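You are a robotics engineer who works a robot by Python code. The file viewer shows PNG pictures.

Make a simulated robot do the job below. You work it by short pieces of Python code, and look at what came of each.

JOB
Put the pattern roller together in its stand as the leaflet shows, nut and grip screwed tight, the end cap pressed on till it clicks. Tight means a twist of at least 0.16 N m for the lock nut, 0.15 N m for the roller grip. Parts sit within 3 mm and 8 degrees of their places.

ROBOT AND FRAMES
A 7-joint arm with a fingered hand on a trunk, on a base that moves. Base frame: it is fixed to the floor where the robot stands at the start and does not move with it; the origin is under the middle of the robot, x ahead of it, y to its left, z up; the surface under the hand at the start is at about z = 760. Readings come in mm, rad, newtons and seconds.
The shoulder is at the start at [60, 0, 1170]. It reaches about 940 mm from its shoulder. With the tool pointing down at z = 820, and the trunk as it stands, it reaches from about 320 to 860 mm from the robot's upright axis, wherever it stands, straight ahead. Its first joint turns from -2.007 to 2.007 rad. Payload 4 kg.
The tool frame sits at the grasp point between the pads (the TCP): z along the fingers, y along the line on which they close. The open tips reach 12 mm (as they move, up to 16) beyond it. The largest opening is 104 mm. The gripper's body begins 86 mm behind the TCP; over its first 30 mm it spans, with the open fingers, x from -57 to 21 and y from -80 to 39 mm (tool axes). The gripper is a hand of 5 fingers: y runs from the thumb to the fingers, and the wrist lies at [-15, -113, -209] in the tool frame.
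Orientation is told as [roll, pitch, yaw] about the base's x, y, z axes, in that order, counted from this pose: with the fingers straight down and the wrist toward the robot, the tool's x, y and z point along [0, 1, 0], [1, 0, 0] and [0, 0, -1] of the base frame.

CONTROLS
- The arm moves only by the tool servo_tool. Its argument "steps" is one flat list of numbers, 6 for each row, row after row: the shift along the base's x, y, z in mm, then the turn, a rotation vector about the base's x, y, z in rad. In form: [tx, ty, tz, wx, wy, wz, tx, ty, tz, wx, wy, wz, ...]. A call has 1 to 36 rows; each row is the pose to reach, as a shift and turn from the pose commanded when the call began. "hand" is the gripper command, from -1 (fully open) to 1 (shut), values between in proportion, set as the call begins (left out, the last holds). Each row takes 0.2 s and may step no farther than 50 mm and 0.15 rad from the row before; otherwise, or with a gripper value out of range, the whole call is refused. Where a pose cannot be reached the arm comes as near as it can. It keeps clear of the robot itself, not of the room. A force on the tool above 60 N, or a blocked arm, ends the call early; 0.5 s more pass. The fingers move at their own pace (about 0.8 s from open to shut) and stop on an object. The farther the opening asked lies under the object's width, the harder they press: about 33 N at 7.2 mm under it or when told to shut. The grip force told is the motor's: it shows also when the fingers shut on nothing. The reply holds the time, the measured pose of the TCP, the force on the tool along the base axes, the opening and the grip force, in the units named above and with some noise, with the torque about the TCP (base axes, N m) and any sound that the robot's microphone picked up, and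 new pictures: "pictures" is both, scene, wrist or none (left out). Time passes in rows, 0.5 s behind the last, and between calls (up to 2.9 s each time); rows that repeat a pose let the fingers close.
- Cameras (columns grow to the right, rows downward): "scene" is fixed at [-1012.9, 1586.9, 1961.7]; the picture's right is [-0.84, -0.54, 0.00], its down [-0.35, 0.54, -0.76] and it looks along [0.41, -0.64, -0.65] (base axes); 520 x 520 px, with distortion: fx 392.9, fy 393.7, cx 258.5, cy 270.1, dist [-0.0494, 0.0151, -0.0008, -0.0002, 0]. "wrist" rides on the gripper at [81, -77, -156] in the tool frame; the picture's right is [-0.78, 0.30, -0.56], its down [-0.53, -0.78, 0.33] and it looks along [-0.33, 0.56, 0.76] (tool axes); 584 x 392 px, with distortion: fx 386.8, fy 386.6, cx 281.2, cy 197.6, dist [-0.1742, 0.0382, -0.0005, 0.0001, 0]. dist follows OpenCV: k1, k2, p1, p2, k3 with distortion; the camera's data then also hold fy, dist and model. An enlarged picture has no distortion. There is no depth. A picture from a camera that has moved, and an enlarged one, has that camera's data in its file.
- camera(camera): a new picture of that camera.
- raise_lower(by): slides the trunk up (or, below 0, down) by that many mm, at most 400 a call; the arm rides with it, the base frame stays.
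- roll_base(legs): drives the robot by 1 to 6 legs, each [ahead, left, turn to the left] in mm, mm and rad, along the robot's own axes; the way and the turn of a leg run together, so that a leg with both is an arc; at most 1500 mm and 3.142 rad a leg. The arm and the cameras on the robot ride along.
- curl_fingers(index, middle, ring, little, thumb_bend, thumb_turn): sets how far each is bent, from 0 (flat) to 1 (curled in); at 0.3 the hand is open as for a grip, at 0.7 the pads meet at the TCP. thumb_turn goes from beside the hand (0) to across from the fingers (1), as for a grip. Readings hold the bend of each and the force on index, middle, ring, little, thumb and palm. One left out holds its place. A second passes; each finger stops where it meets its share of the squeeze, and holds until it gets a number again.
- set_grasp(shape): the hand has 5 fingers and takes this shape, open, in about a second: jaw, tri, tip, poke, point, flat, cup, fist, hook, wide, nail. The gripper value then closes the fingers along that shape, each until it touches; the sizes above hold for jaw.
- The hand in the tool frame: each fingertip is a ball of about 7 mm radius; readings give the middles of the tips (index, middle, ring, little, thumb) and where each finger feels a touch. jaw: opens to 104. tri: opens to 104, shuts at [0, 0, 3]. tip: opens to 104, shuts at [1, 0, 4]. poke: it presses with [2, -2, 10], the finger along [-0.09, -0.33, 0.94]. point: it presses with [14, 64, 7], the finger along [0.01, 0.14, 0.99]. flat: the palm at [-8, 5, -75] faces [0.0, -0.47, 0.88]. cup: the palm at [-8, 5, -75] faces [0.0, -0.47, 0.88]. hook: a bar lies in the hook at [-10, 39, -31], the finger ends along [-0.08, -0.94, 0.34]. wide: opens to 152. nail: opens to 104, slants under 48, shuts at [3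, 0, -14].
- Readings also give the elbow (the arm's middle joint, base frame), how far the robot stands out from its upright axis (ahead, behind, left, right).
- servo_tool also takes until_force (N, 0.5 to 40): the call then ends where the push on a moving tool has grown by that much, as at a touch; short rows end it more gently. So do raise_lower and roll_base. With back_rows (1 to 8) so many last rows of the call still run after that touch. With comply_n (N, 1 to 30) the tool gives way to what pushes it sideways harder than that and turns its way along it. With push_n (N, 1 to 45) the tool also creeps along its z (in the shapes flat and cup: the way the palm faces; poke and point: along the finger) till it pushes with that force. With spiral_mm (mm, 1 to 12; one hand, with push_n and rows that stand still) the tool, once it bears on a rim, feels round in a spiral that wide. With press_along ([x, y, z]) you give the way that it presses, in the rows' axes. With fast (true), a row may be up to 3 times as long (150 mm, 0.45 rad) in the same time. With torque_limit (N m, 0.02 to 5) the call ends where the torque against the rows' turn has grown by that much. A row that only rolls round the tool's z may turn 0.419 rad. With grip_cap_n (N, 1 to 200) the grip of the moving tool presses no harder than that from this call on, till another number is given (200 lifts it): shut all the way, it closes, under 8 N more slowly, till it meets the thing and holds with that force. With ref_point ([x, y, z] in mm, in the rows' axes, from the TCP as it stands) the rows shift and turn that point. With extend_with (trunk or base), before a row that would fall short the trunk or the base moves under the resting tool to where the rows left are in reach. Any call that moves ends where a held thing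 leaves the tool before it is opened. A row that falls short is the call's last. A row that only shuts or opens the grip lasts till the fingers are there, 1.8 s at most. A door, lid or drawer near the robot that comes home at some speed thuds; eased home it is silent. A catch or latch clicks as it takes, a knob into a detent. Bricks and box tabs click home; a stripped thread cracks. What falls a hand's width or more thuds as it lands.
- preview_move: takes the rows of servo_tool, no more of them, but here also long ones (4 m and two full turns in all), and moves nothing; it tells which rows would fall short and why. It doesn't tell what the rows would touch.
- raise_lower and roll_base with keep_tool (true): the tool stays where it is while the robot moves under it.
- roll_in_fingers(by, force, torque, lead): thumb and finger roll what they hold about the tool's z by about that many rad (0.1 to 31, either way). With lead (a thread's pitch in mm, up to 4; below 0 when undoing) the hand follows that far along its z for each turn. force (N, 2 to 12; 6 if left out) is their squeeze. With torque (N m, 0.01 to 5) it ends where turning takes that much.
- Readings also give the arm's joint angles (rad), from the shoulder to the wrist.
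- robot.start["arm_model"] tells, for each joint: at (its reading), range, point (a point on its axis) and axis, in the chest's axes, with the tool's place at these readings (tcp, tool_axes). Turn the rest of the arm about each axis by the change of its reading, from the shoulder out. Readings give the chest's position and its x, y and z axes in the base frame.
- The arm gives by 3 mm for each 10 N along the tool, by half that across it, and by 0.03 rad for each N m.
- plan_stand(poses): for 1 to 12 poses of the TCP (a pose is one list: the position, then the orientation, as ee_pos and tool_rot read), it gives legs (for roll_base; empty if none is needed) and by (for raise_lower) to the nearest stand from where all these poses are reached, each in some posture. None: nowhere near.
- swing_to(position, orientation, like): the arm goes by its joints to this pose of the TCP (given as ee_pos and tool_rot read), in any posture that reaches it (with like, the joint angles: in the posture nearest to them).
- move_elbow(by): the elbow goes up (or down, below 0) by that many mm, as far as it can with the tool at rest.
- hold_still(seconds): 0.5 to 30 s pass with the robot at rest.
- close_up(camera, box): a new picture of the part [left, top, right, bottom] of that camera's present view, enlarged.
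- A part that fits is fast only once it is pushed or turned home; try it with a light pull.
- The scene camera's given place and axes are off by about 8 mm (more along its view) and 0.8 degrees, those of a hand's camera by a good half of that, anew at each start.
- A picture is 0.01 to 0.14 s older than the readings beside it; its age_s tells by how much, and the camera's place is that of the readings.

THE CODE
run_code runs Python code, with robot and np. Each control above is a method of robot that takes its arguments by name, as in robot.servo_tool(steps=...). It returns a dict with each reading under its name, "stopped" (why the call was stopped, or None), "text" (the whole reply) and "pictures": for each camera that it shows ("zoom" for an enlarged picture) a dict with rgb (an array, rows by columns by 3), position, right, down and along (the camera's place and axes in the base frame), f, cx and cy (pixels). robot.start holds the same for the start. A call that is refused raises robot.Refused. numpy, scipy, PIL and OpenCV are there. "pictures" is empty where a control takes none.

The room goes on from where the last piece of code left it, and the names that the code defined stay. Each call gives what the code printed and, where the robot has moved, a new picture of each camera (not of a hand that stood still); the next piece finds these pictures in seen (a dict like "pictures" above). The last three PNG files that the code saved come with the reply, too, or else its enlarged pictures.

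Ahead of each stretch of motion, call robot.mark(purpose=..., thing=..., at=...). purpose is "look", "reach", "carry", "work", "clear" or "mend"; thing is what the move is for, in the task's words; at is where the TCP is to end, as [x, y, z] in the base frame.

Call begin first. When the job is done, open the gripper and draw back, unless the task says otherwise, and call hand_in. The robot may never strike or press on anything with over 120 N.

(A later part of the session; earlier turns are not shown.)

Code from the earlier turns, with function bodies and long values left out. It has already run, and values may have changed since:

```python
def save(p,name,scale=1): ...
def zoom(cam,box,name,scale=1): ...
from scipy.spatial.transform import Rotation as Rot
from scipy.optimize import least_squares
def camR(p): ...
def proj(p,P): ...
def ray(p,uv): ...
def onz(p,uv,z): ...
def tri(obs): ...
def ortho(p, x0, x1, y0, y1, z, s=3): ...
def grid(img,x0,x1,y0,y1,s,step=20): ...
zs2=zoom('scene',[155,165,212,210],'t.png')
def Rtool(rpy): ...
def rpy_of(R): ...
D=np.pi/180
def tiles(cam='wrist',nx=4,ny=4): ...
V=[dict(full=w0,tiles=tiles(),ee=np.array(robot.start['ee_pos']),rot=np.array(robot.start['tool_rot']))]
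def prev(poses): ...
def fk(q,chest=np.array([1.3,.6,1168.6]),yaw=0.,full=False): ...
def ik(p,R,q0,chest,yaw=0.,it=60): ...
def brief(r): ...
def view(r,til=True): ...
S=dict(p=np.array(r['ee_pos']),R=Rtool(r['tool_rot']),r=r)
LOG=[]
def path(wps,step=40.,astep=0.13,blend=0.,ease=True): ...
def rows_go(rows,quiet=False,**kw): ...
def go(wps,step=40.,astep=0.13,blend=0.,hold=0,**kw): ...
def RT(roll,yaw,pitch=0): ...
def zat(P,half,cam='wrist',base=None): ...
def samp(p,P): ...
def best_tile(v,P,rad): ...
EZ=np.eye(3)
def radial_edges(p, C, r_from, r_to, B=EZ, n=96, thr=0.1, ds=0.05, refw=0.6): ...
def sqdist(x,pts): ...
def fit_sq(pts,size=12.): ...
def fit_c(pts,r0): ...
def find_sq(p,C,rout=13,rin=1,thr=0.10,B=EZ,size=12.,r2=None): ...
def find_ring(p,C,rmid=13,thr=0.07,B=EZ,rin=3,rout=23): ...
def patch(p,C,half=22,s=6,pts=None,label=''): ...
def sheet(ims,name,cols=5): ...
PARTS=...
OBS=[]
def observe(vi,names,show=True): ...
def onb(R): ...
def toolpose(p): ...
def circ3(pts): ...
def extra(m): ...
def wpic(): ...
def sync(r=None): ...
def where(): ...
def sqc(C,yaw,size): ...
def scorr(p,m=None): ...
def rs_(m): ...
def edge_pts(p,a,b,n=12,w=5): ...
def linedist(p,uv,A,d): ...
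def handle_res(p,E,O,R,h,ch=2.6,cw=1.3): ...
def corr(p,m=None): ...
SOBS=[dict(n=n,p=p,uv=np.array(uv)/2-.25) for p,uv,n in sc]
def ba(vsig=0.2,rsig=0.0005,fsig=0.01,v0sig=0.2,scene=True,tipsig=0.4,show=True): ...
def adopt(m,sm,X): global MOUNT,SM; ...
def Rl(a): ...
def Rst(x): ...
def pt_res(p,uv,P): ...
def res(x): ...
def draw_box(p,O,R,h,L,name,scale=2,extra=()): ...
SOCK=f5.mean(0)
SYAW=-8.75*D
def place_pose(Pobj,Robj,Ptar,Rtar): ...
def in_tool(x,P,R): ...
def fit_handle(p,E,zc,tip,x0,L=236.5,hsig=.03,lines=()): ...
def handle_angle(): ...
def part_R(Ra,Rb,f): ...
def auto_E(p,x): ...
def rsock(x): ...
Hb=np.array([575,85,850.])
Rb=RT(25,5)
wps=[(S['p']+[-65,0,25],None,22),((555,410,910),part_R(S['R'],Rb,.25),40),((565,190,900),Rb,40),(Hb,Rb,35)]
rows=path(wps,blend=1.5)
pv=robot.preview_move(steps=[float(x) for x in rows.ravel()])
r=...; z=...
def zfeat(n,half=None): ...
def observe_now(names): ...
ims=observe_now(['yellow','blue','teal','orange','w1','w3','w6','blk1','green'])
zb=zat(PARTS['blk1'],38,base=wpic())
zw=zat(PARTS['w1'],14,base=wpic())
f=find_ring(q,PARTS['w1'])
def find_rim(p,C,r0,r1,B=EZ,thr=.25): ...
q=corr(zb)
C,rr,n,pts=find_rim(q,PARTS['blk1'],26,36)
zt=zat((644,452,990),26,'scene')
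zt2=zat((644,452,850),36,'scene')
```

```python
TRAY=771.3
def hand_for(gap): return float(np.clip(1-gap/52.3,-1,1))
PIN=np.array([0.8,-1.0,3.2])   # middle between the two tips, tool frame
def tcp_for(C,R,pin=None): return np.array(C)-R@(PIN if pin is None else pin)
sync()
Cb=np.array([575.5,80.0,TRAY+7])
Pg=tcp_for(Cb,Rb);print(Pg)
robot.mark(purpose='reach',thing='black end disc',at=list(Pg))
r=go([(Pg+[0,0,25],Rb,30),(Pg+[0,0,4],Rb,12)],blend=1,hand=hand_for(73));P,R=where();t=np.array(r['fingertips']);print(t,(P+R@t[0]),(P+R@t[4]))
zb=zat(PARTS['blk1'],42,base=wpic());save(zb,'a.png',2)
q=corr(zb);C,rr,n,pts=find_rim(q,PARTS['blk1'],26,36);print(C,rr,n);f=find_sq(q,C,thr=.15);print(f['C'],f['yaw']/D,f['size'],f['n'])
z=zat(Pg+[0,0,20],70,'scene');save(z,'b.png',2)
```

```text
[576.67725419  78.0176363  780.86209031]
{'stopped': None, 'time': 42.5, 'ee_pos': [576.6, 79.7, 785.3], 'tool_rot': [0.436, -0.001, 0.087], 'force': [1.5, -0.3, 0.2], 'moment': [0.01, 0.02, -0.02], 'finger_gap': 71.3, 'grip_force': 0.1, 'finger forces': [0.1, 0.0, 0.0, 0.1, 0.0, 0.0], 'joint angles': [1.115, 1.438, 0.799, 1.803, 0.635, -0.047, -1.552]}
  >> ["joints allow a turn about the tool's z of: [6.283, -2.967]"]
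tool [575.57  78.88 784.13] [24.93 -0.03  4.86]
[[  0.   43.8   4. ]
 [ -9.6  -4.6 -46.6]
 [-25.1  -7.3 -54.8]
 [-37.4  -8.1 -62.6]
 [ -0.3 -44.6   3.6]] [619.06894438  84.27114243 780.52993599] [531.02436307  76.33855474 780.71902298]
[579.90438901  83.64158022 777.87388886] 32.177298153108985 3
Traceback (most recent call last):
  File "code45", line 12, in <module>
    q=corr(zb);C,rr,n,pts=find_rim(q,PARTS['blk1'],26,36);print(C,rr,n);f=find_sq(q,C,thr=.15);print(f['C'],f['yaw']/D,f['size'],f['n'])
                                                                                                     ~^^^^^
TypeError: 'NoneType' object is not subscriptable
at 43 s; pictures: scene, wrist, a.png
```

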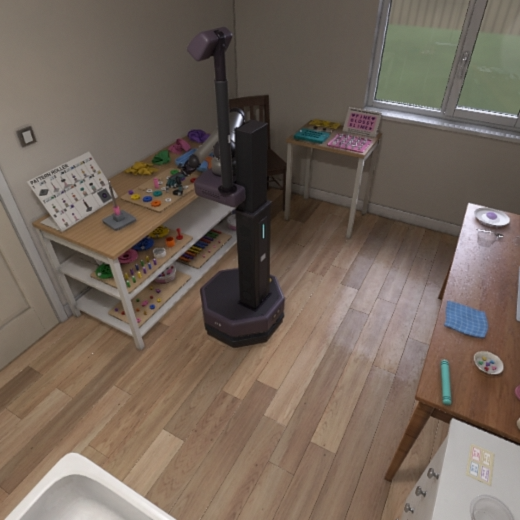

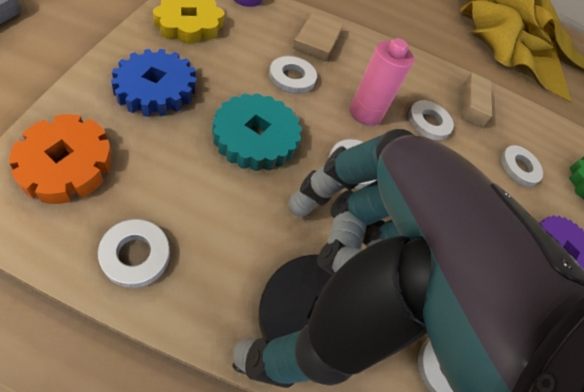

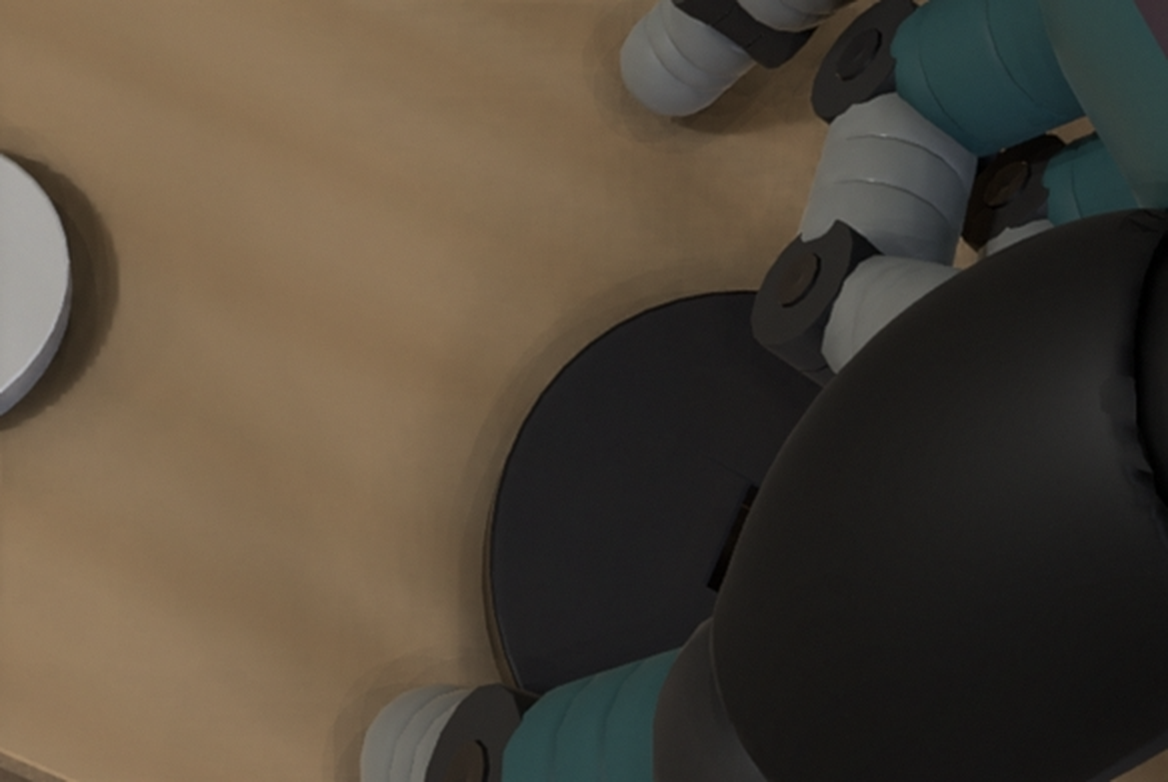

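```python
q=wpic()
grid(ortho(q,490,700,0,260,777.5,4),490,700,0,260,4,20).save('a.png')
z=zat(Pg+[0,0,20],70,'scene');save(z,'b.png',2)
print(LOG[-1]['text'])
```

```text
time: 42.5
ee_pos: [576.6, 79.7, 785.3]
tool_rot: [0.436, -0.001, 0.087]
force: [1.5, -0.3, 0.2]
moment: [0.01, 0.02, -0.02]
finger_gap: 71.3
grip_force: 0.1
shape: tip
bend: [0.42, 0.93, 0.95, 0.96, 0.42, 1.0]
finger forces: [0.1, 0.0, 0.0, 0.1, 0.0, 0.0]
fingertips: [[0.0, 43.8, 4.0], [-9.6, -4.6, -46.6], [-25.1, -7.3, -54.8], [-37.4, -8.1, -62.6], [-0.3, -44.6, 3.6]]
joint angles: [1.115, 1.438, 0.799, 1.803, 0.635, -0.047, -1.552]
elbow: [270.9, -182.0, 1215.3]
joints allow a turn about the tool's z of: [6.283, -2.967]
trunk travel left (down, up): [-749.0, 241.0]
robot x, y, heading: [64.5, 128.2, 0.002]
stands out: [574.0, 276.0, 276.0, 393.0]
chest position: [60.1, 128.8, 1168.5]
chest axes: [[1.0, 0.0, -0.0013], [0.0, 1.0, 0.0006], [0.0013, -0.0006, 1.0]]
at 43 s; pictures: a.png, b.png
```

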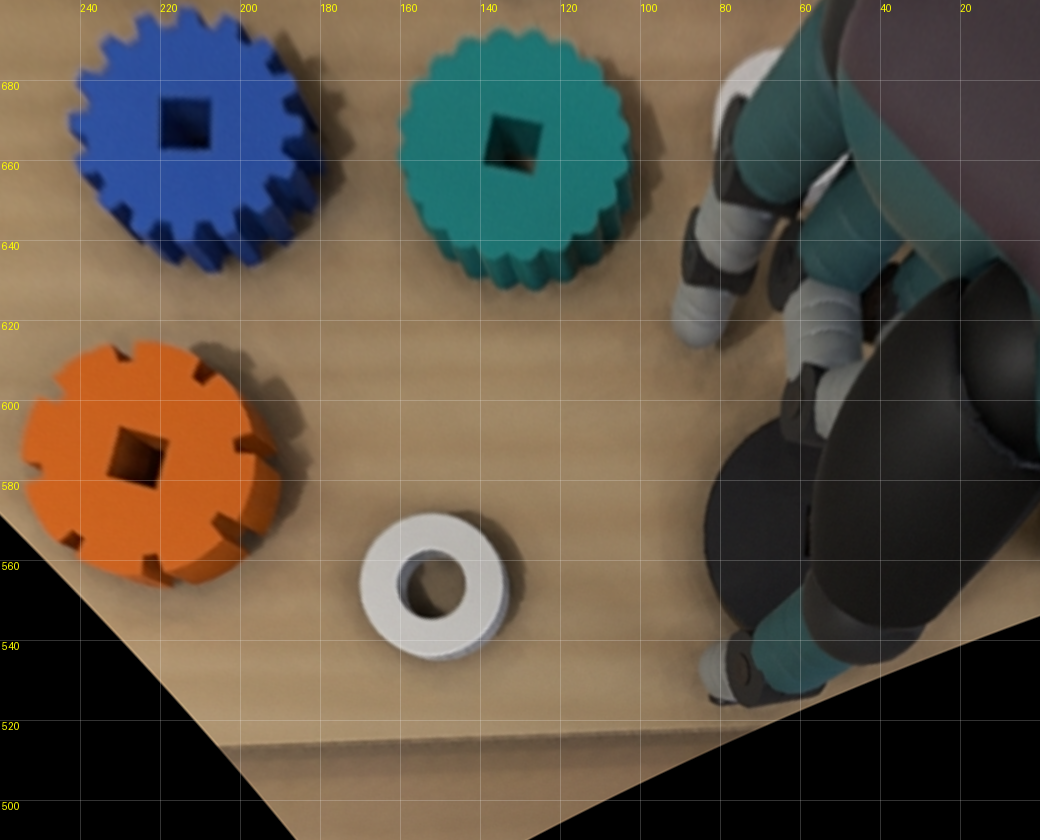

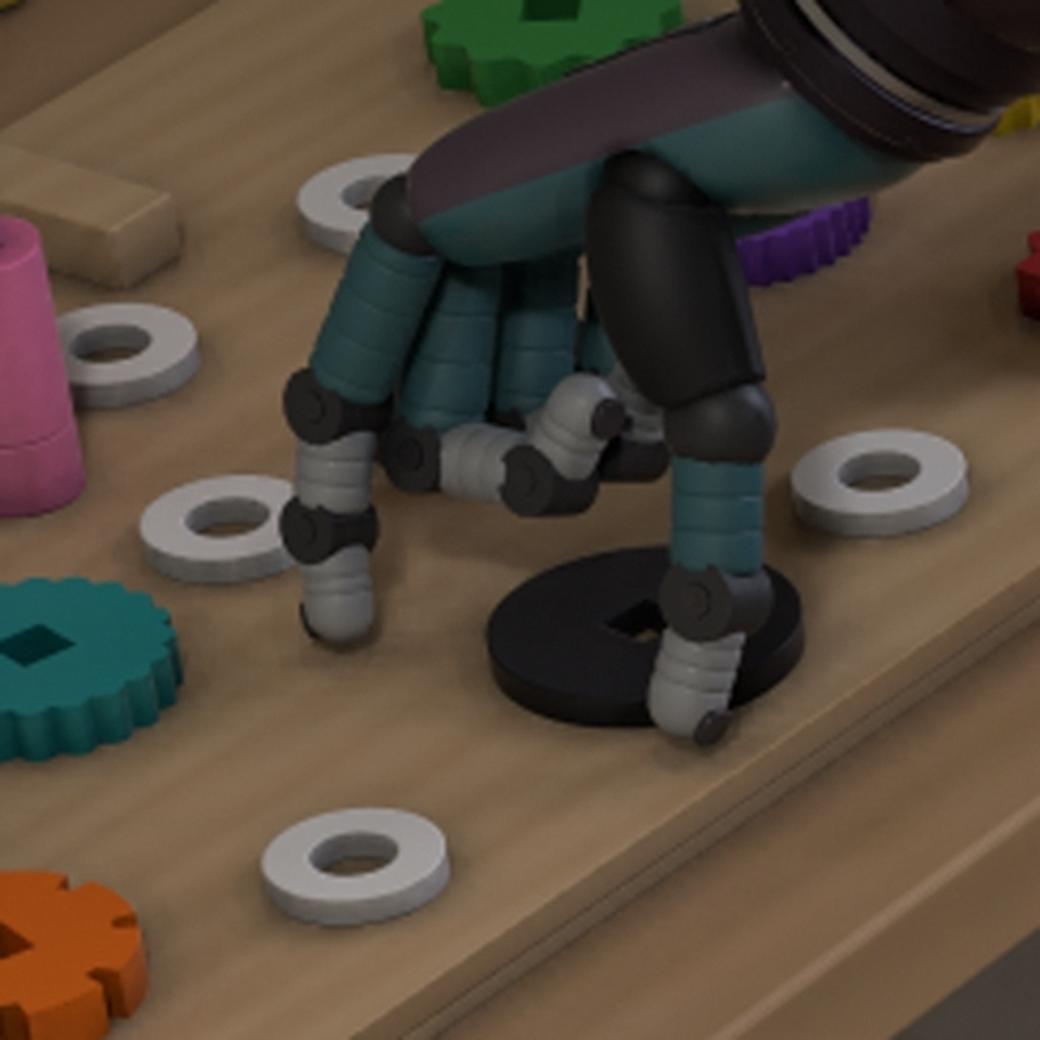

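```python
def fit_c_r(pts,c0,r):
    f=lambda x:np.linalg.norm(pts[:,:2]-x,axis=1)-r
    s=least_squares(f,c0[:2],loss='soft_l1',f_scale=.3);s=least_squares(f,s.x,loss='cauchy',f_scale=.15);return s.x,int((abs(f(s.x))<.3).sum())
q=corr(zb)
pp=onz(q,np.array([(750,291),(680,298),(600,338),(540,402),(503,475),(491,560),(500,640),(518,683)])/2-.25,777.5)
c,n=fit_c_r(pp,[565,52],31.8);print(c,n,np.linalg.norm(pp[:,:2]-c,axis=1))
print(onz(scorr(z),np.array([(487+803)/2,(547+702)/2])/2-.25,777.5))
PARTS['blk1']=np.array([*c,777.5])
PIN=np.array([0.2,-0.5,3.7])
sync();Pg=tcp_for([*c,TRAY+7],Rb)
robot.mark(purpose='mend',thing='black end disc',at=list(Pg))
mid=(S['p']+Pg)/2;mid[0]-=3;mid[2]=S['p'][2]+4
r=go([(mid,Rb,10),(Pg+[0,0,3],Rb,8)],blend=1);P,R=where();t=np.array(r['fingertips']);print((P+R@t[0]),(P+R@t[4]))
zb=zat(PARTS['blk1'],42,base=wpic());save(zb,'a.png',2)
q=corr(zb);C,rr,n,pts=find_rim(q,PARTS['blk1'],26,36);print(C,rr,n,fit_c_r(pts,C,31.8));f=find_sq(q,C,thr=.15);print(f['C'],f['yaw']/D,f['size'],f['n'])
```

```text
[566.77376998  51.88071847] 7 [31.81824543 31.9699711  31.66564181 31.49406694 31.80242389 31.86140894
 32.06989763 31.74539052]
[566.78263849  52.53425783 777.5       ]
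{'stopped': None, 'time': 44.0, 'ee_pos': [568.5, 49.3, 787.2], 'tool_rot': [0.436, -0.001, 0.087], 'force': [0.7, -0.6, 0.3], 'moment': [0.02, 0.02, -0.01], 'finger_gap': 71.8, 'grip_force': 0.0, 'finger forces': [0.1, 0.0, 0.1, 0.0, 0.0, 0.1], 'joint angles': [1.147, 1.398, 0.754, 1.784, 0.625, 0.037, -1.545]}
  >> ["joints allow a turn about the tool's z of: [6.283, -2.793]"]
tool [569.48  49.57 785.68] [25.   -0.07  4.91]
[612.97921456  55.0037055  782.11267578] [524.94143683  46.99467331 782.23554207]
[567.94255525  51.79530844 777.5       ] 31.89118274282839 65 (array([567.99697724,  51.89937779]), 67)
[567.88165136  51.61469873 777.5       ] -3.4940214163050496 13.259815806433712 70
at 44 s; pictures: scene, wrist, a.png
```

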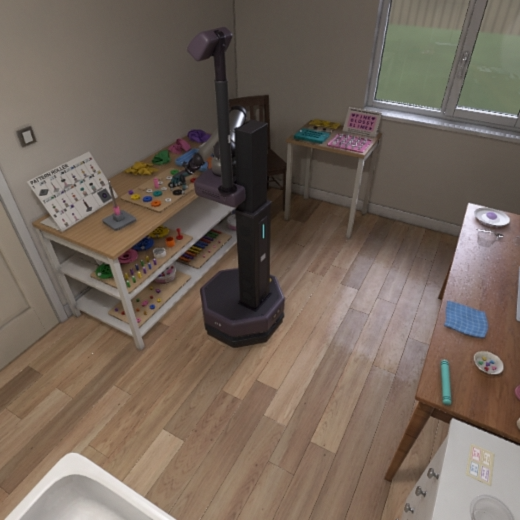

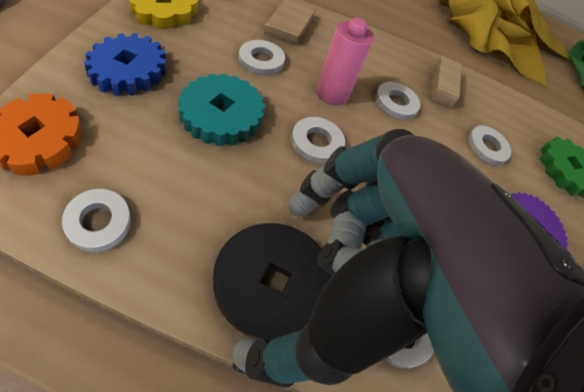

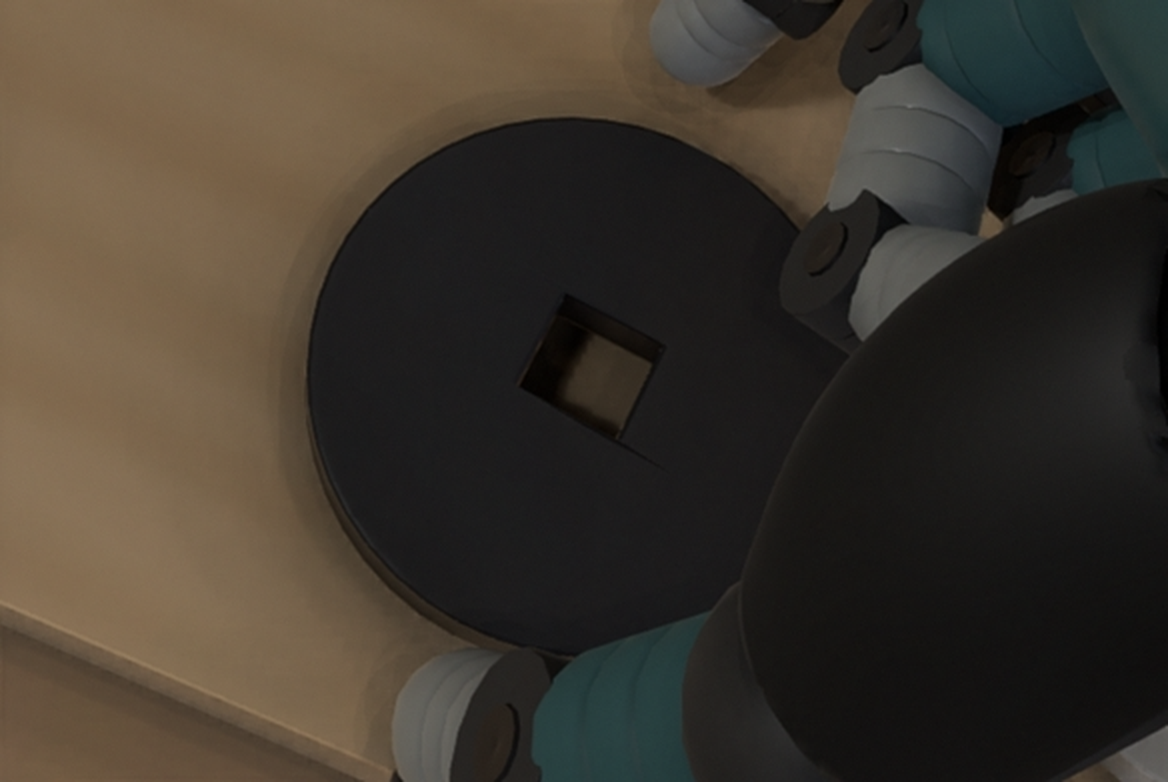

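```python
def tipsW(r=None):
    r=r or S['r'];P,R=toolpose(wpic());t=np.array(r['fingertips']);return P+R@t[0],P+R@t[4]
a,b=tipsW();d=np.array([568.0,51.8,0])-(a+b)/2;d[2]=0
robot.mark(purpose='reach',thing='black end disc',at=list(Pg))
r=rows_go([[*d[:2],-1.5*k,0,0,0] for k in range(1,5)],until_force=2);print(tipsW())
r=rows_go([[0]*6],hand=1,grip_cap_n=10);print(tipsW(),r['fingertips'])
zb=zat(PARTS['blk1'],42,base=wpic());save(zb,'a.png',2)
q=corr(zb);C,rr,n,pts=find_rim(q,PARTS['blk1'],26,36);print(C,rr,n,fit_c_r(pts,C,31.8));f=find_sq(q,C,thr=.15);print(f['C'],f['yaw']/D,f['size'],f['n'])
z=zat(Pg+[0,0,20],50,'scene');save(z,'b.png',2)
```

```text
{'stopped': "stopped in row 4: the force on the tool changed by as much as was asked; the commanded pose now lies on the row's line, as far along as the tool got", 'time': 45.3, 'ee_pos': [567.2, 50.9, 783.9], 'tool_rot': [0.436, -0.002, 0.087], 'force': [-0.2, 0.3, 0.7], 'moment': [0.01, -0.03, -0.04], 'finger_gap': 72.0, 'grip_force': 0.1, 'finger forces': [1.0, 0.0, 0.0, 0.0, 0.0, 0.1], 'joint angles': [1.152, 1.412, 0.757, 1.782, 0.614, 0.031, -1.548]}
  >> ['touch: [[-3.9, 47.4, 9.5], -, -, -, -]', "joints allow a turn about the tool's z of: [6.283, -2.793]", "stopped in row 4: the force on the tool changed by as much as was asked; the commanded pose now lies on the row's line, as far along as the tool got"]
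(array([611.37430351,  55.46288328, 779.39856664]), array([523.3212402 ,  47.62395281, 779.53717042]))
{'stopped': None, 'time': 46.4, 'ee_pos': [568.7, 50.5, 784.1], 'tool_rot': [0.436, -0.002, 0.087], 'force': [0.5, 0.8, 2.0], 'moment': [-0.02, -0.07, -0.02], 'finger_gap': 60.7, 'grip_force': 1.4, 'finger forces': [2.6, 0.0, 0.0, 0.0, 0.6, 0.1], 'joint angles': [1.15, 1.41, 0.757, 1.78, 0.616, 0.033, -1.548]}
  >> ['mean force: [-0.31, 0.08, 1.15]', 'touch: [[-3.7, 31.2, 10.3], -, -, -, [-1.1, -37.8, 4.7]]', "joints allow a turn about the tool's z of: [6.283, -2.793]"]
(array([600.18191829,  54.6777205 , 779.71809076]), array([524.07634429,  47.96195388, 779.72731856])) [[-0.1, 31.8, 4.0], [-9.6, -4.6, -46.6], [-25.1, -7.3, -54.8], [-37.4, -8.1, -62.6], [-0.3, -44.6, 3.6]]
[563.55203591  52.34796009 777.5       ] 31.981169001249697 54 (array([563.65293958,  52.53368019]), 58)
[563.54407563  52.16738507 777.5       ] -4.066248460216441 13.256824311062504 75
at 46 s; pictures: scene, wrist, a.png, b.png
```

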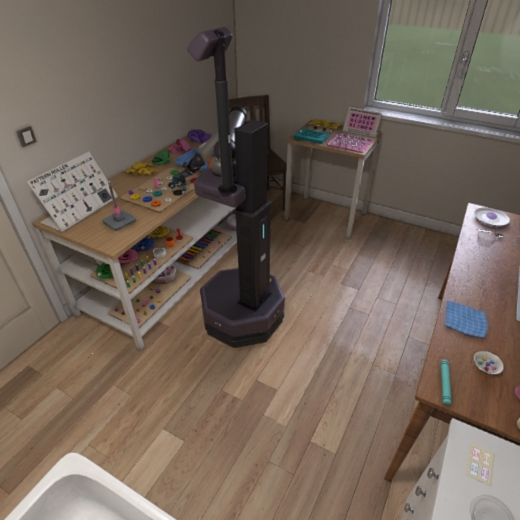

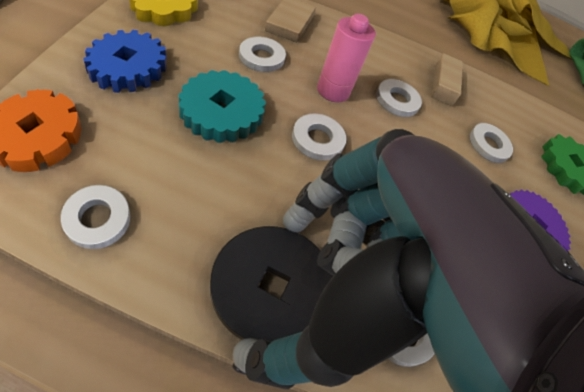

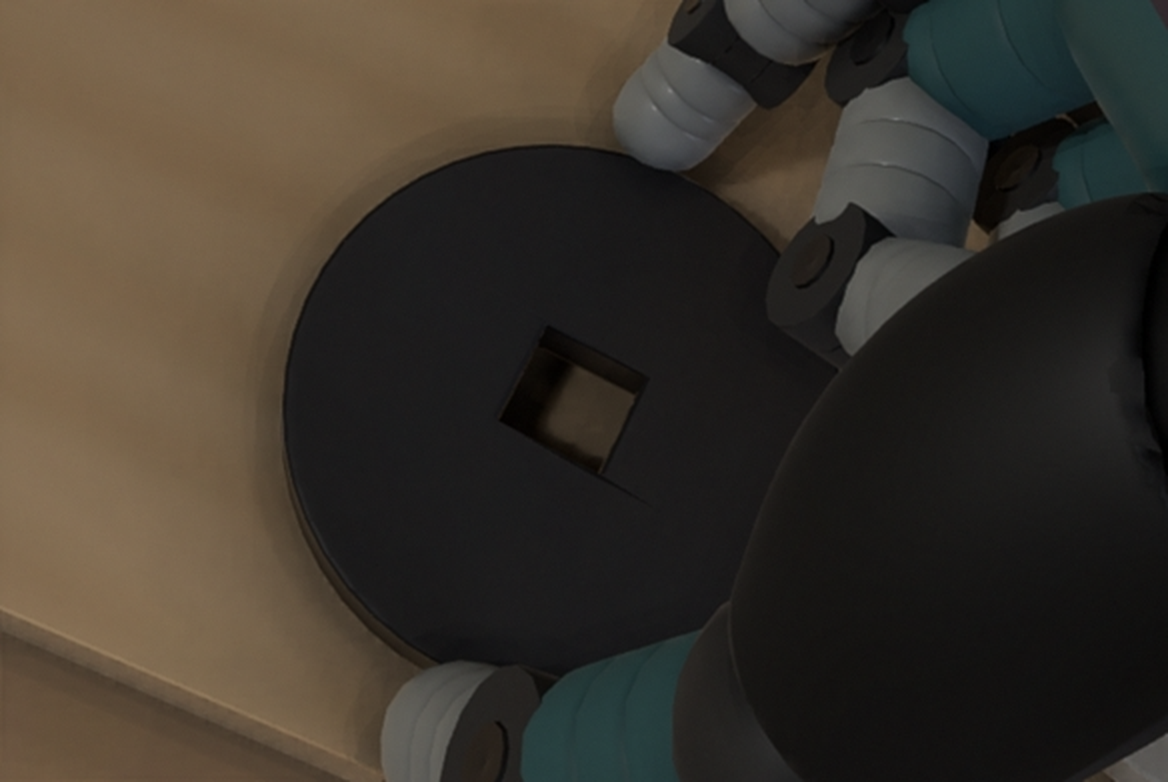

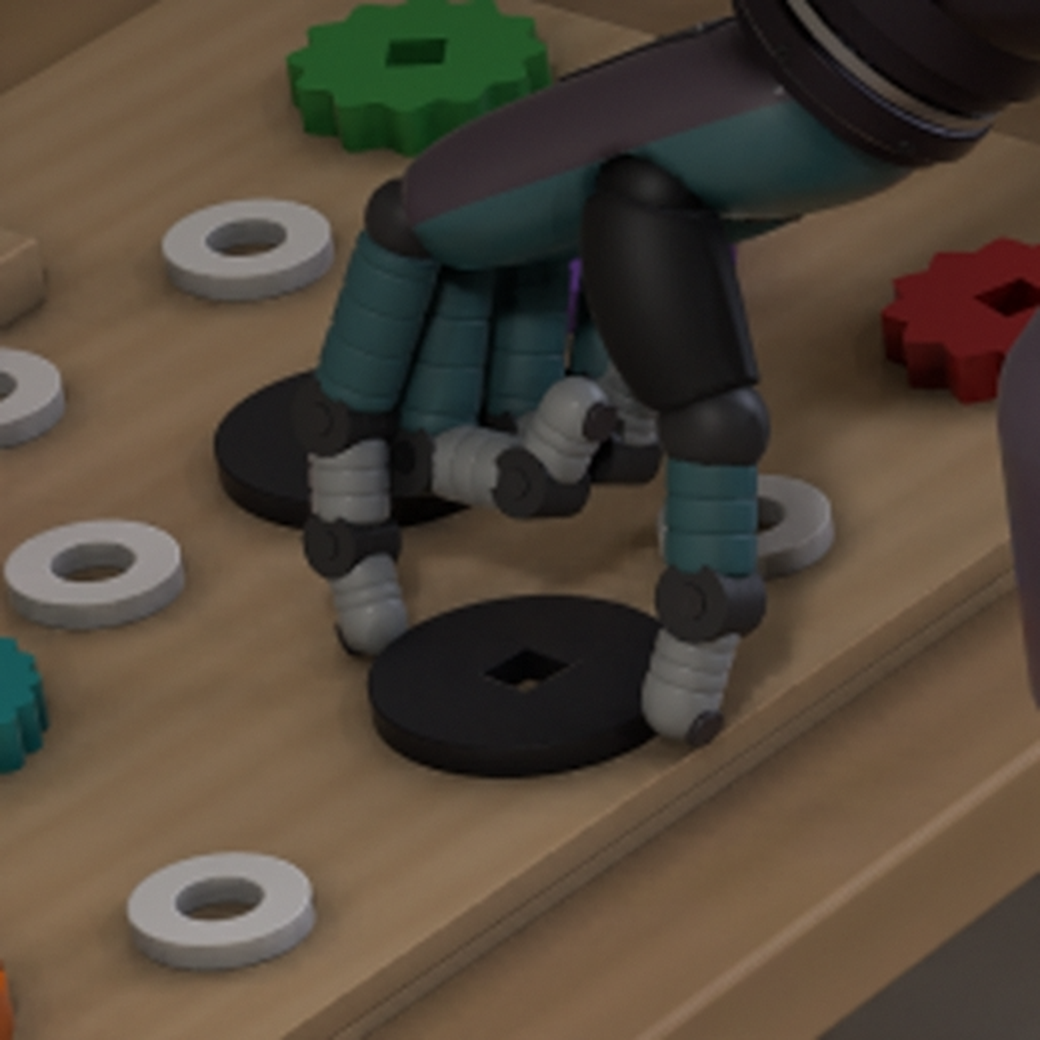

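```python
TIPZ=1004.7
tip0=onz(scorr(zt),np.array((455,487))/2-.25,TIPZ);print('tip by scene',tip0)
def outline(p,C,B,r0,r1,thr=.12):
    pts=radial_edges(p,C,r0,r1,B,n=120,thr=thr);return pts
P,R=toolpose(zb)
HELD=dict(n='blk1',c=R.T@(np.array([563.6,52.35,778.3])-P),B=R.T@Rot.from_euler('z',-4*D).as_matrix(),th=6.,pic=zb)
print(HELD['c'])
def pose_for(Ctop,yaw,H=None):
    H=H or HELD;R=Rot.from_euler('z',yaw).as_matrix()@H['B'].T;return np.array(Ctop)-R@H['c'],R
sync()
Ph,Rh=pose_for([tip0[0]-5,tip0[1]-52,1026],SYAW);print(Ph,rpy_of(Rh)/D)
wps=[(S['p']+[0,0,12],None,8),(S['p']+[5,15,70],None,35),(Ph+[-8,-50,0],Rh,45),(Ph,Rh,30)]
rows=np.r_[np.zeros((2,6)),path(wps,blend=1.5)];print(len(rows))
robot.mark(purpose='carry',thing='black end disc',at=list(Ph))
r=rows_go(rows);where();print(r['fingertips'])
q=wpic();P,R=toolpose(q)
zb2=zat(P+R@HELD['c'],42,base=q);save(zb2,'a.png',2)
ztip=zat(tip0-[0,0,15],22,base=q);save(ztip,'b.png',2)
zts=zat((644,430,1005),50,'scene');save(zts,'c.png',2)
```

```text
tip by scene [ 641.57679121  454.69631884 1004.7       ]
[ 0.02023131 -4.85342417  5.47582221]
[ 641.41391652  400.37972712 1030.97758836] [24.84590536 -0.20226882  0.030729  ]
16
{'stopped': None, 'time': 51.3, 'ee_pos': [640.6, 401.7, 1031.0], 'tool_rot': [0.434, 0.0, 0.011], 'force': [-0.3, 0.1, -0.1], 'moment': [-0.02, 0.03, -0.01], 'finger_gap': 0.1, 'grip_force': 10.4, 'finger forces': [0.0, 0.0, 0.1, 0.1, 0.1, 0.1], 'joint angles': [0.307, 0.826, 0.967, 1.777, 1.473, -0.424, -1.318]}
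  >> ["joints allow a turn about the tool's z of: [5.585, -3.491]"]
tool [ 640.3   400.52 1029.66] [24.83 -0.04  0.7 ]
[[3.2, -1.5, 2.9], [-8.2, -2.3, -55.0], [-25.7, -5.6, -62.3], [-35.3, -6.6, -68.0], [-7.3, -0.8, 0.8]]
at 51 s; pictures: scene, wrist, a.png, b.png, c.png
```

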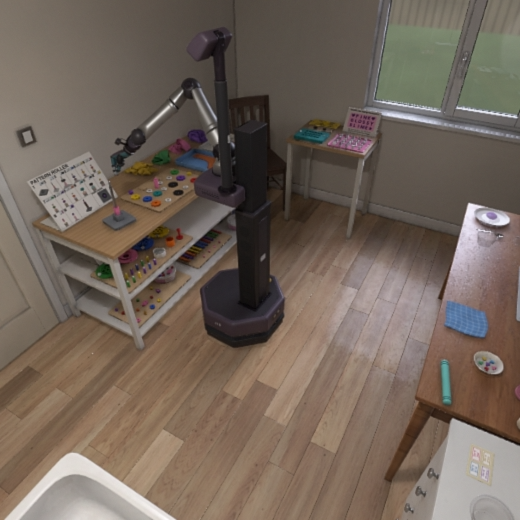

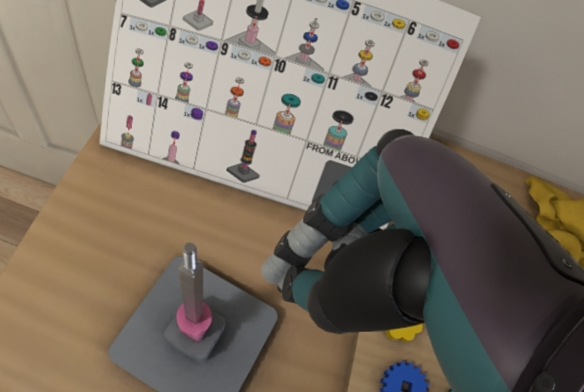

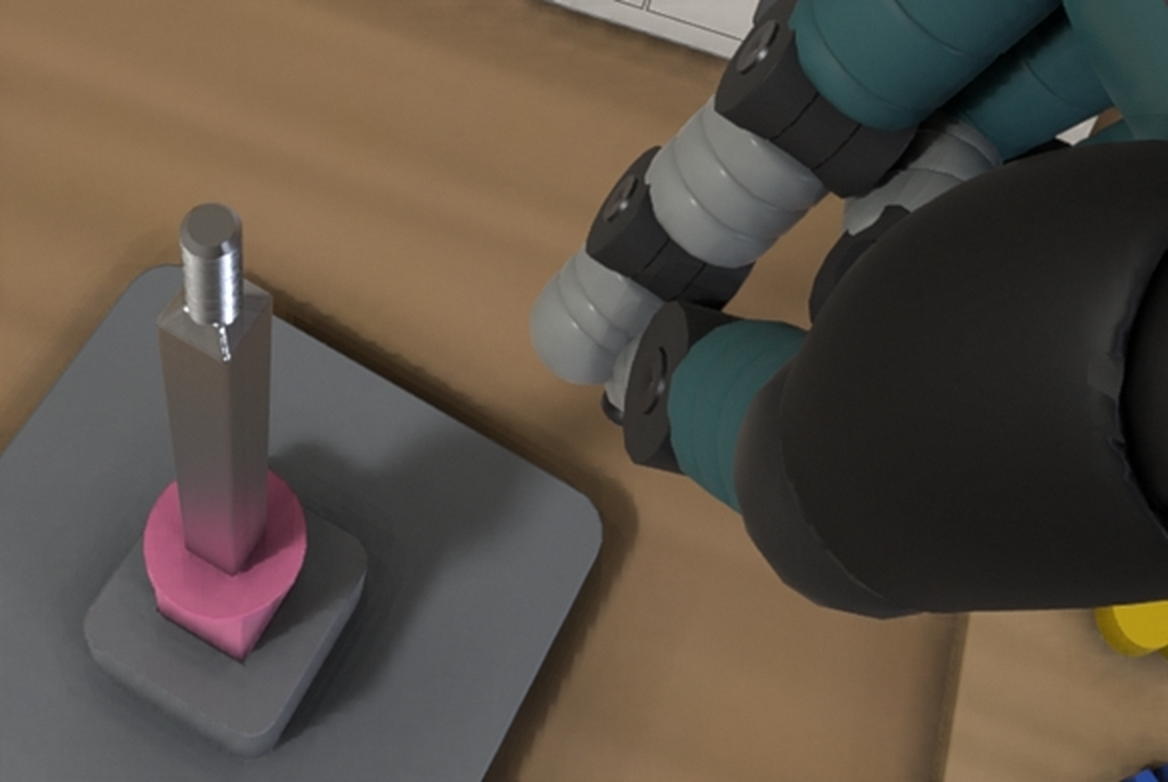

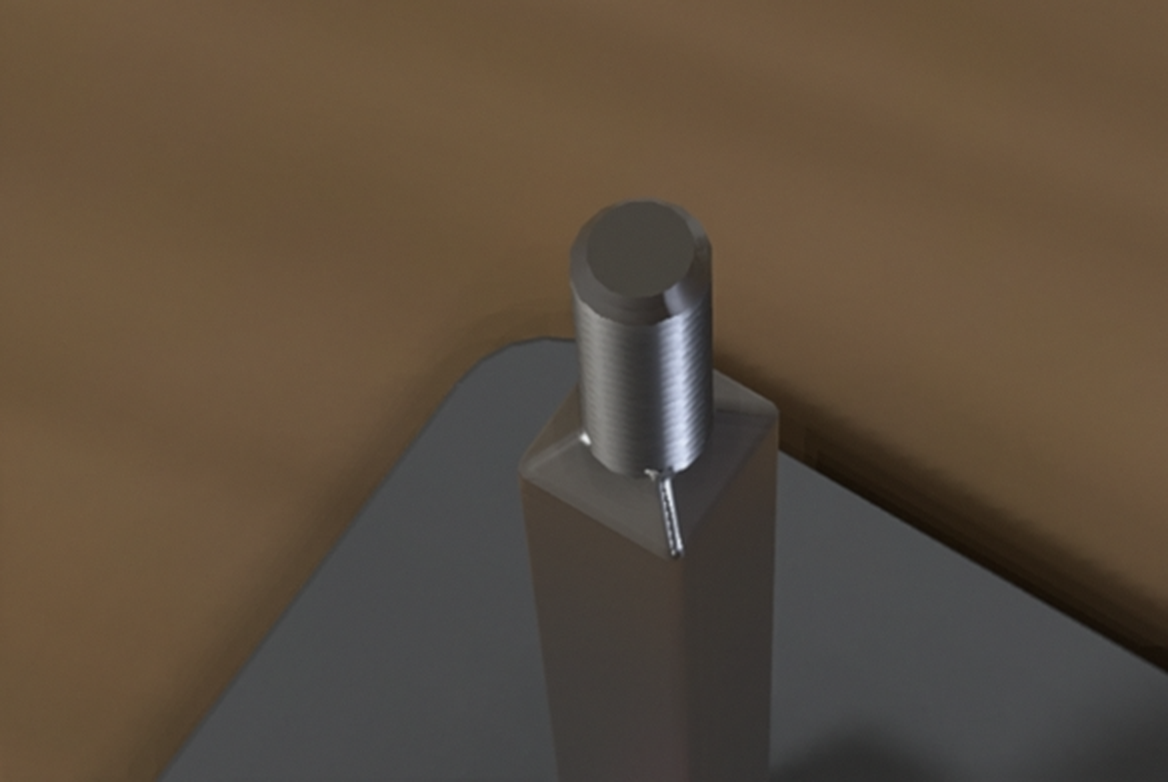

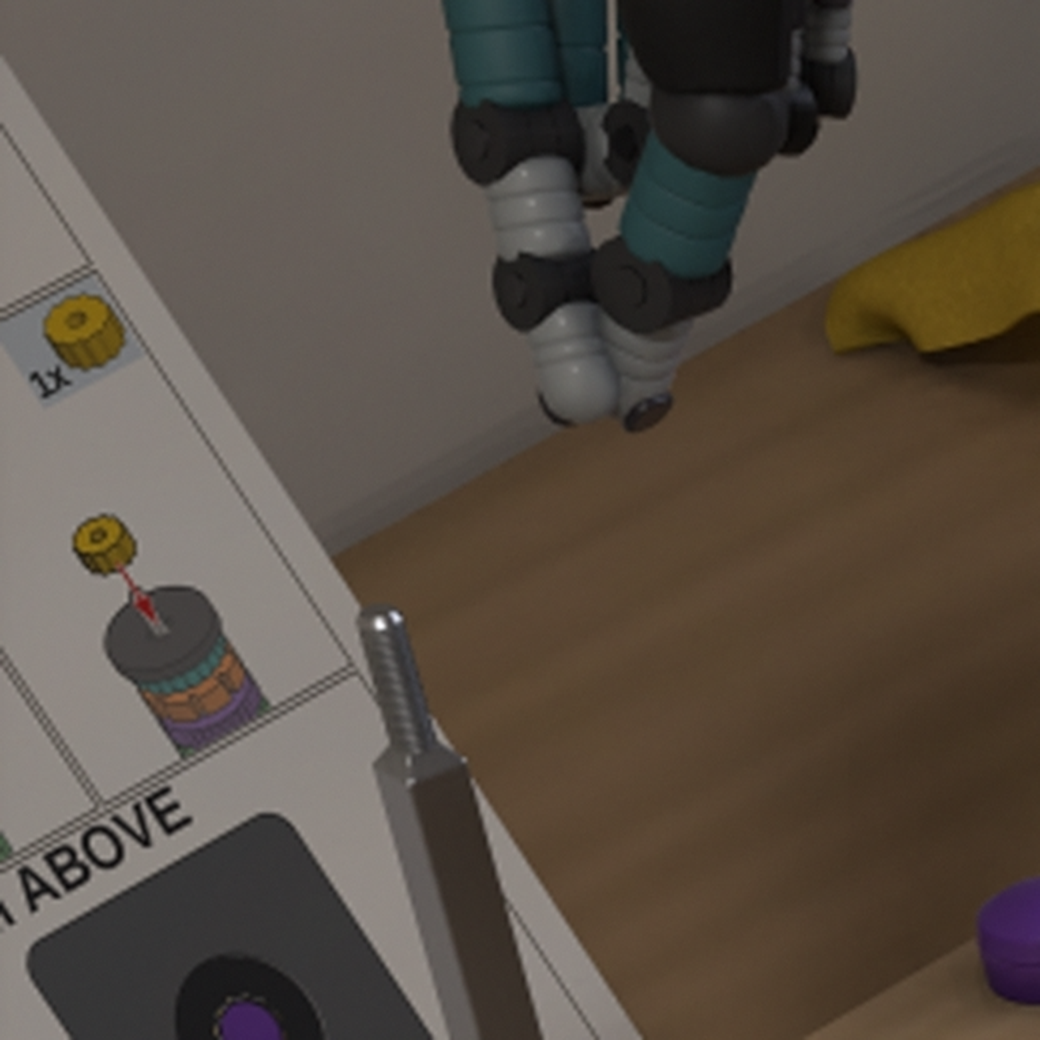

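```python
print(LOG[-1]['text'])
zs=zoom('scene',[120,165,212,215],'a.png',2)
grid(ortho(scorr(zs),480,850,-200,300,777.5,2),480,850,-200,300,2,50).save('b.png')
q=corr(ztip)
P_,e=tri([(q,np.array((640.5,249))/2-.25),(scorr(zts),np.array((380,614))/2-.25)]);print('tip top',P_,e)
cs_=[(520,470),(678,557),(778,410)];ss_=[(374,768),(412,785),(467,764)]
for zz in (976,978,980):
    Q=onz(q,np.array(cs_)/2-.25,zz);print(zz,Q.round(2).tolist(),np.linalg.norm(Q[1]-Q[0]),np.linalg.norm(Q[2]-Q[1]),np.degrees(np.arctan2(*(Q[2]-Q[1])[[1,0]])),np.degrees(np.arctan2(*(Q[0]-Q[1])[[1,0]]))-90,(Q[0]+Q[2])/2)
print(tri([(q,(np.array(cs_[0])+cs_[2])/4-.25),(scorr(zts),(np.array(ss_[0])+ss_[2])/4-.25)]))
q2=corr(zb2)
print('collar',tri([(q2,np.array((226,543))/2-.25),(scorr(zt2),np.array((483,567))/2-.25)]))
print('tip dia',np.linalg.norm(np.diff(onz(q,np.array([(571,268),(712,250)])/2-.25,P_[2]-1.5),axis=0)),np.linalg.norm(np.diff(onz(q,np.array([(587,252),(694,246)])/2-.25,P_[2]),axis=0)))
```

```text
time: 51.3
ee_pos: [640.6, 401.7, 1031.0]
tool_rot: [0.434, 0.0, 0.011]
force: [-0.3, 0.1, -0.1]
moment: [-0.02, 0.03, -0.01]
finger_gap: 0.1
grip_force: 10.4
shape: tip
bend: [0.72, 0.98, 1.0, 1.0, 0.7, 1.0]
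finger forces: [0.0, 0.0, 0.1, 0.1, 0.1, 0.1]
fingertips: [[3.2, -1.5, 2.9], [-8.2, -2.3, -55.0], [-25.7, -5.6, -62.3], [-35.3, -6.6, -68.0], [-7.3, -0.8, 0.8]]
joint angles: [0.307, 0.826, 0.967, 1.777, 1.473, -0.424, -1.318]
elbow: [364.6, 52.5, 1404.2]
joints allow a turn about the tool's z of: [5.585, -3.491]
trunk travel left (down, up): [-749.0, 241.0]
robot x, y, heading: [64.5, 128.2, 0.002]
stands out: [624.0, 276.0, 284.0, 276.0]
chest position: [62.6, 130.4, 1167.7]
chest axes: [[1.0, 0.0, -0.0017], [0.0, 1.0, -0.0008], [0.0017, 0.0008, 1.0]]
tip top [ 643.73053918  453.06008286 1004.90315639] [0.1284974170859304, 0.12849741708589058]
976 [[639.05, 459.5, 976.0], [637.52, 448.26, 976.0], [648.61, 446.61, 976.0]] 11.338739910800403 11.2116514074829 -8.461189374344343 -7.718775878176984 [643.83093995 453.0527599  976.        ]
978 [[638.39, 459.08, 978.0], [636.88, 447.94, 978.0], [647.88, 446.3, 978.0]] 11.241236598735414 11.115240946131093 -8.46118937434411 -7.718775878177183 [643.13326457 452.6907958  978.        ]
980 [[637.73, 458.66, 980.0], [636.24, 447.62, 980.0], [647.14, 446.0, 980.0]] 11.14373328667037 11.018830484779293 -8.461189374344166 -7.718775878177439 [642.43558919 452.32883169 980.        ]
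(array([643.86547403, 453.17335486, 975.81759771]), [0.027156308948329006, 0.027156308948460994])
collar (array([643.08077412, 452.75911225, 852.81000685]), [0.3814146860077531, 0.3814146860079473])
tip dia 7.8139733034732695 5.865737038079543
at 51 s; pictures: a.png, b.png
```

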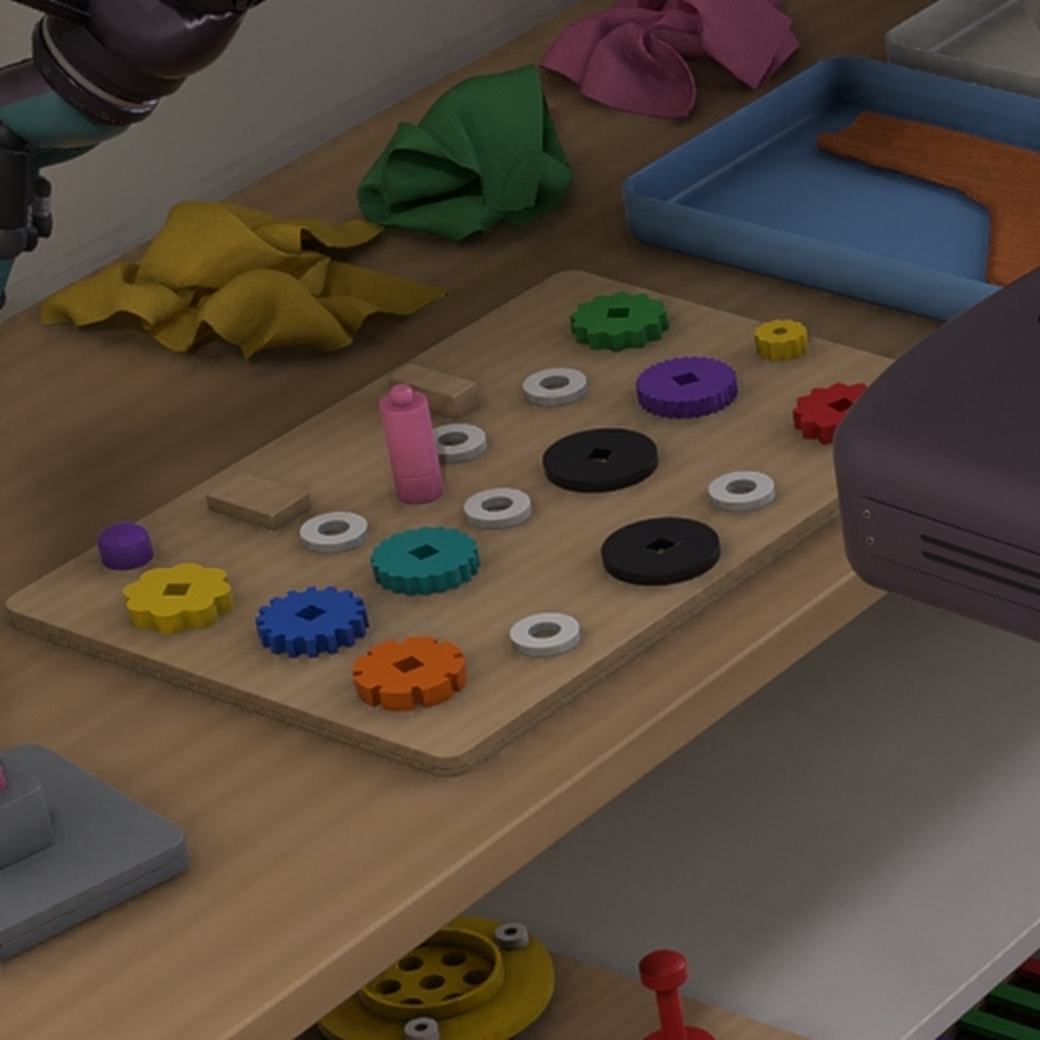

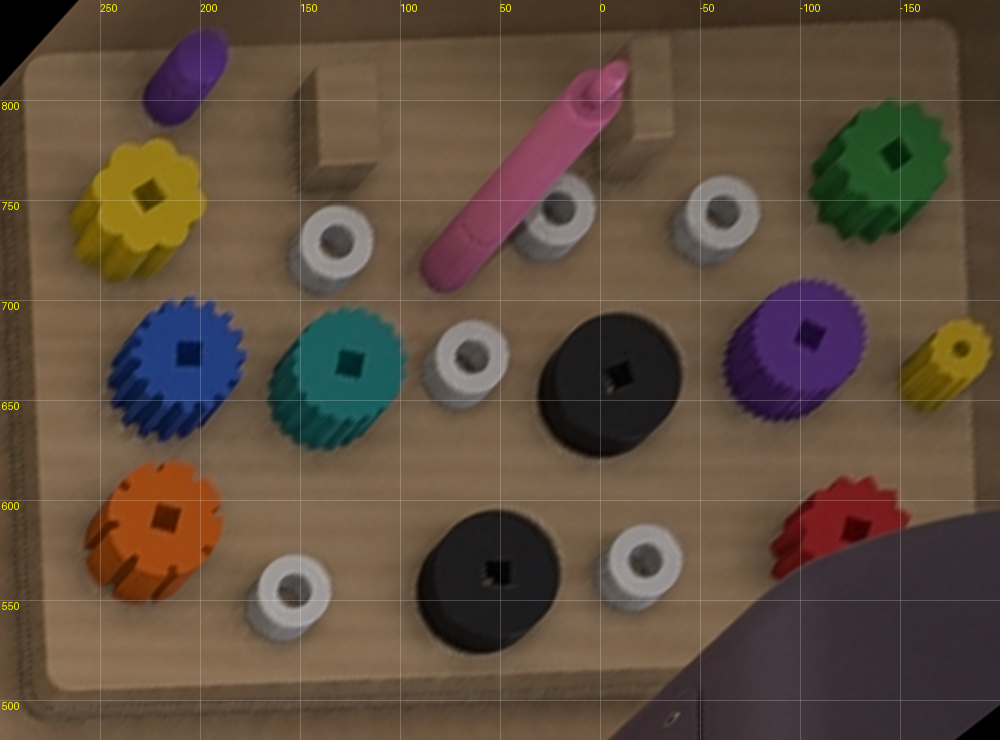

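```python
TIP=np.array([643.75,453.06,1004.9]);SHO=975.9;COL=852.9;SYAW=-8.3*D
sync();Cb=np.array([563.5,51.8,TRAY+8]);PIN=np.array([0.0,-0.4,3.8]);Pg=tcp_for(Cb,Rb)
robot.mark(purpose='mend',thing='black end disc',at=list(Pg))
r=go([(S['p']+[-10,-50,-5],None,40),(Pg+[0,15,75],Rb,45),(Pg+[0,0,25],Rb,30),(Pg+[0,0,4],Rb,12)],blend=1.5,hand=hand_for(72));where();print(tipsW(),r['fingertips'])
PARTS['blk1']=np.array([563.5,51.8,778])
zb=zat(PARTS['blk1'],42,base=wpic());save(zb,'a.png',2)
q=corr(zb);C,rr,n,pts=find_rim(q,PARTS['blk1'],26,36);print(C,rr,n,fit_c_r(pts,C,31.8));f=find_sq(q,C,thr=.15);print(f['C'],f['yaw']/D,f['size'],f['n'])
```

```text
{'stopped': None, 'time': 55.4, 'ee_pos': [564.2, 51.9, 787.9], 'tool_rot': [0.442, 0.0, 0.083], 'force': [1.1, 0.2, 1.1], 'moment': [0.01, -0.02, 0.0], 'finger_gap': 69.3, 'grip_force': 0.1, 'finger forces': [0.1, 0.1, 0.0, 0.1, 0.0, 0.0], 'joint angles': [1.164, 1.403, 0.766, 1.801, 0.531, 0.024, -1.461]}
  >> ["joints allow a turn about the tool's z of: [6.283, -2.967]"]
tool [563.88  51.51 787.14] [25.17 -0.06  4.71]
(array([605.33755634,  56.27016071, 783.38988469]), array([519.80425207,  48.26916001, 784.84859964])) [[-0.4, 41.7, 4.0], [-8.5, -4.5, -48.0], [-25.3, -7.2, -54.9], [-36.2, -8.1, -61.8], [-0.6, -44.2, 2.2]]
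[561.47162656  52.14340085 778.        ] 31.8216691167032 63 (array([561.48484932,  52.16821881]), 65)
[561.43933738  51.89312332 778.        ] -1.3565562398238349 13.192057596788262 73
at 55 s; pictures: scene, wrist, a.png
```

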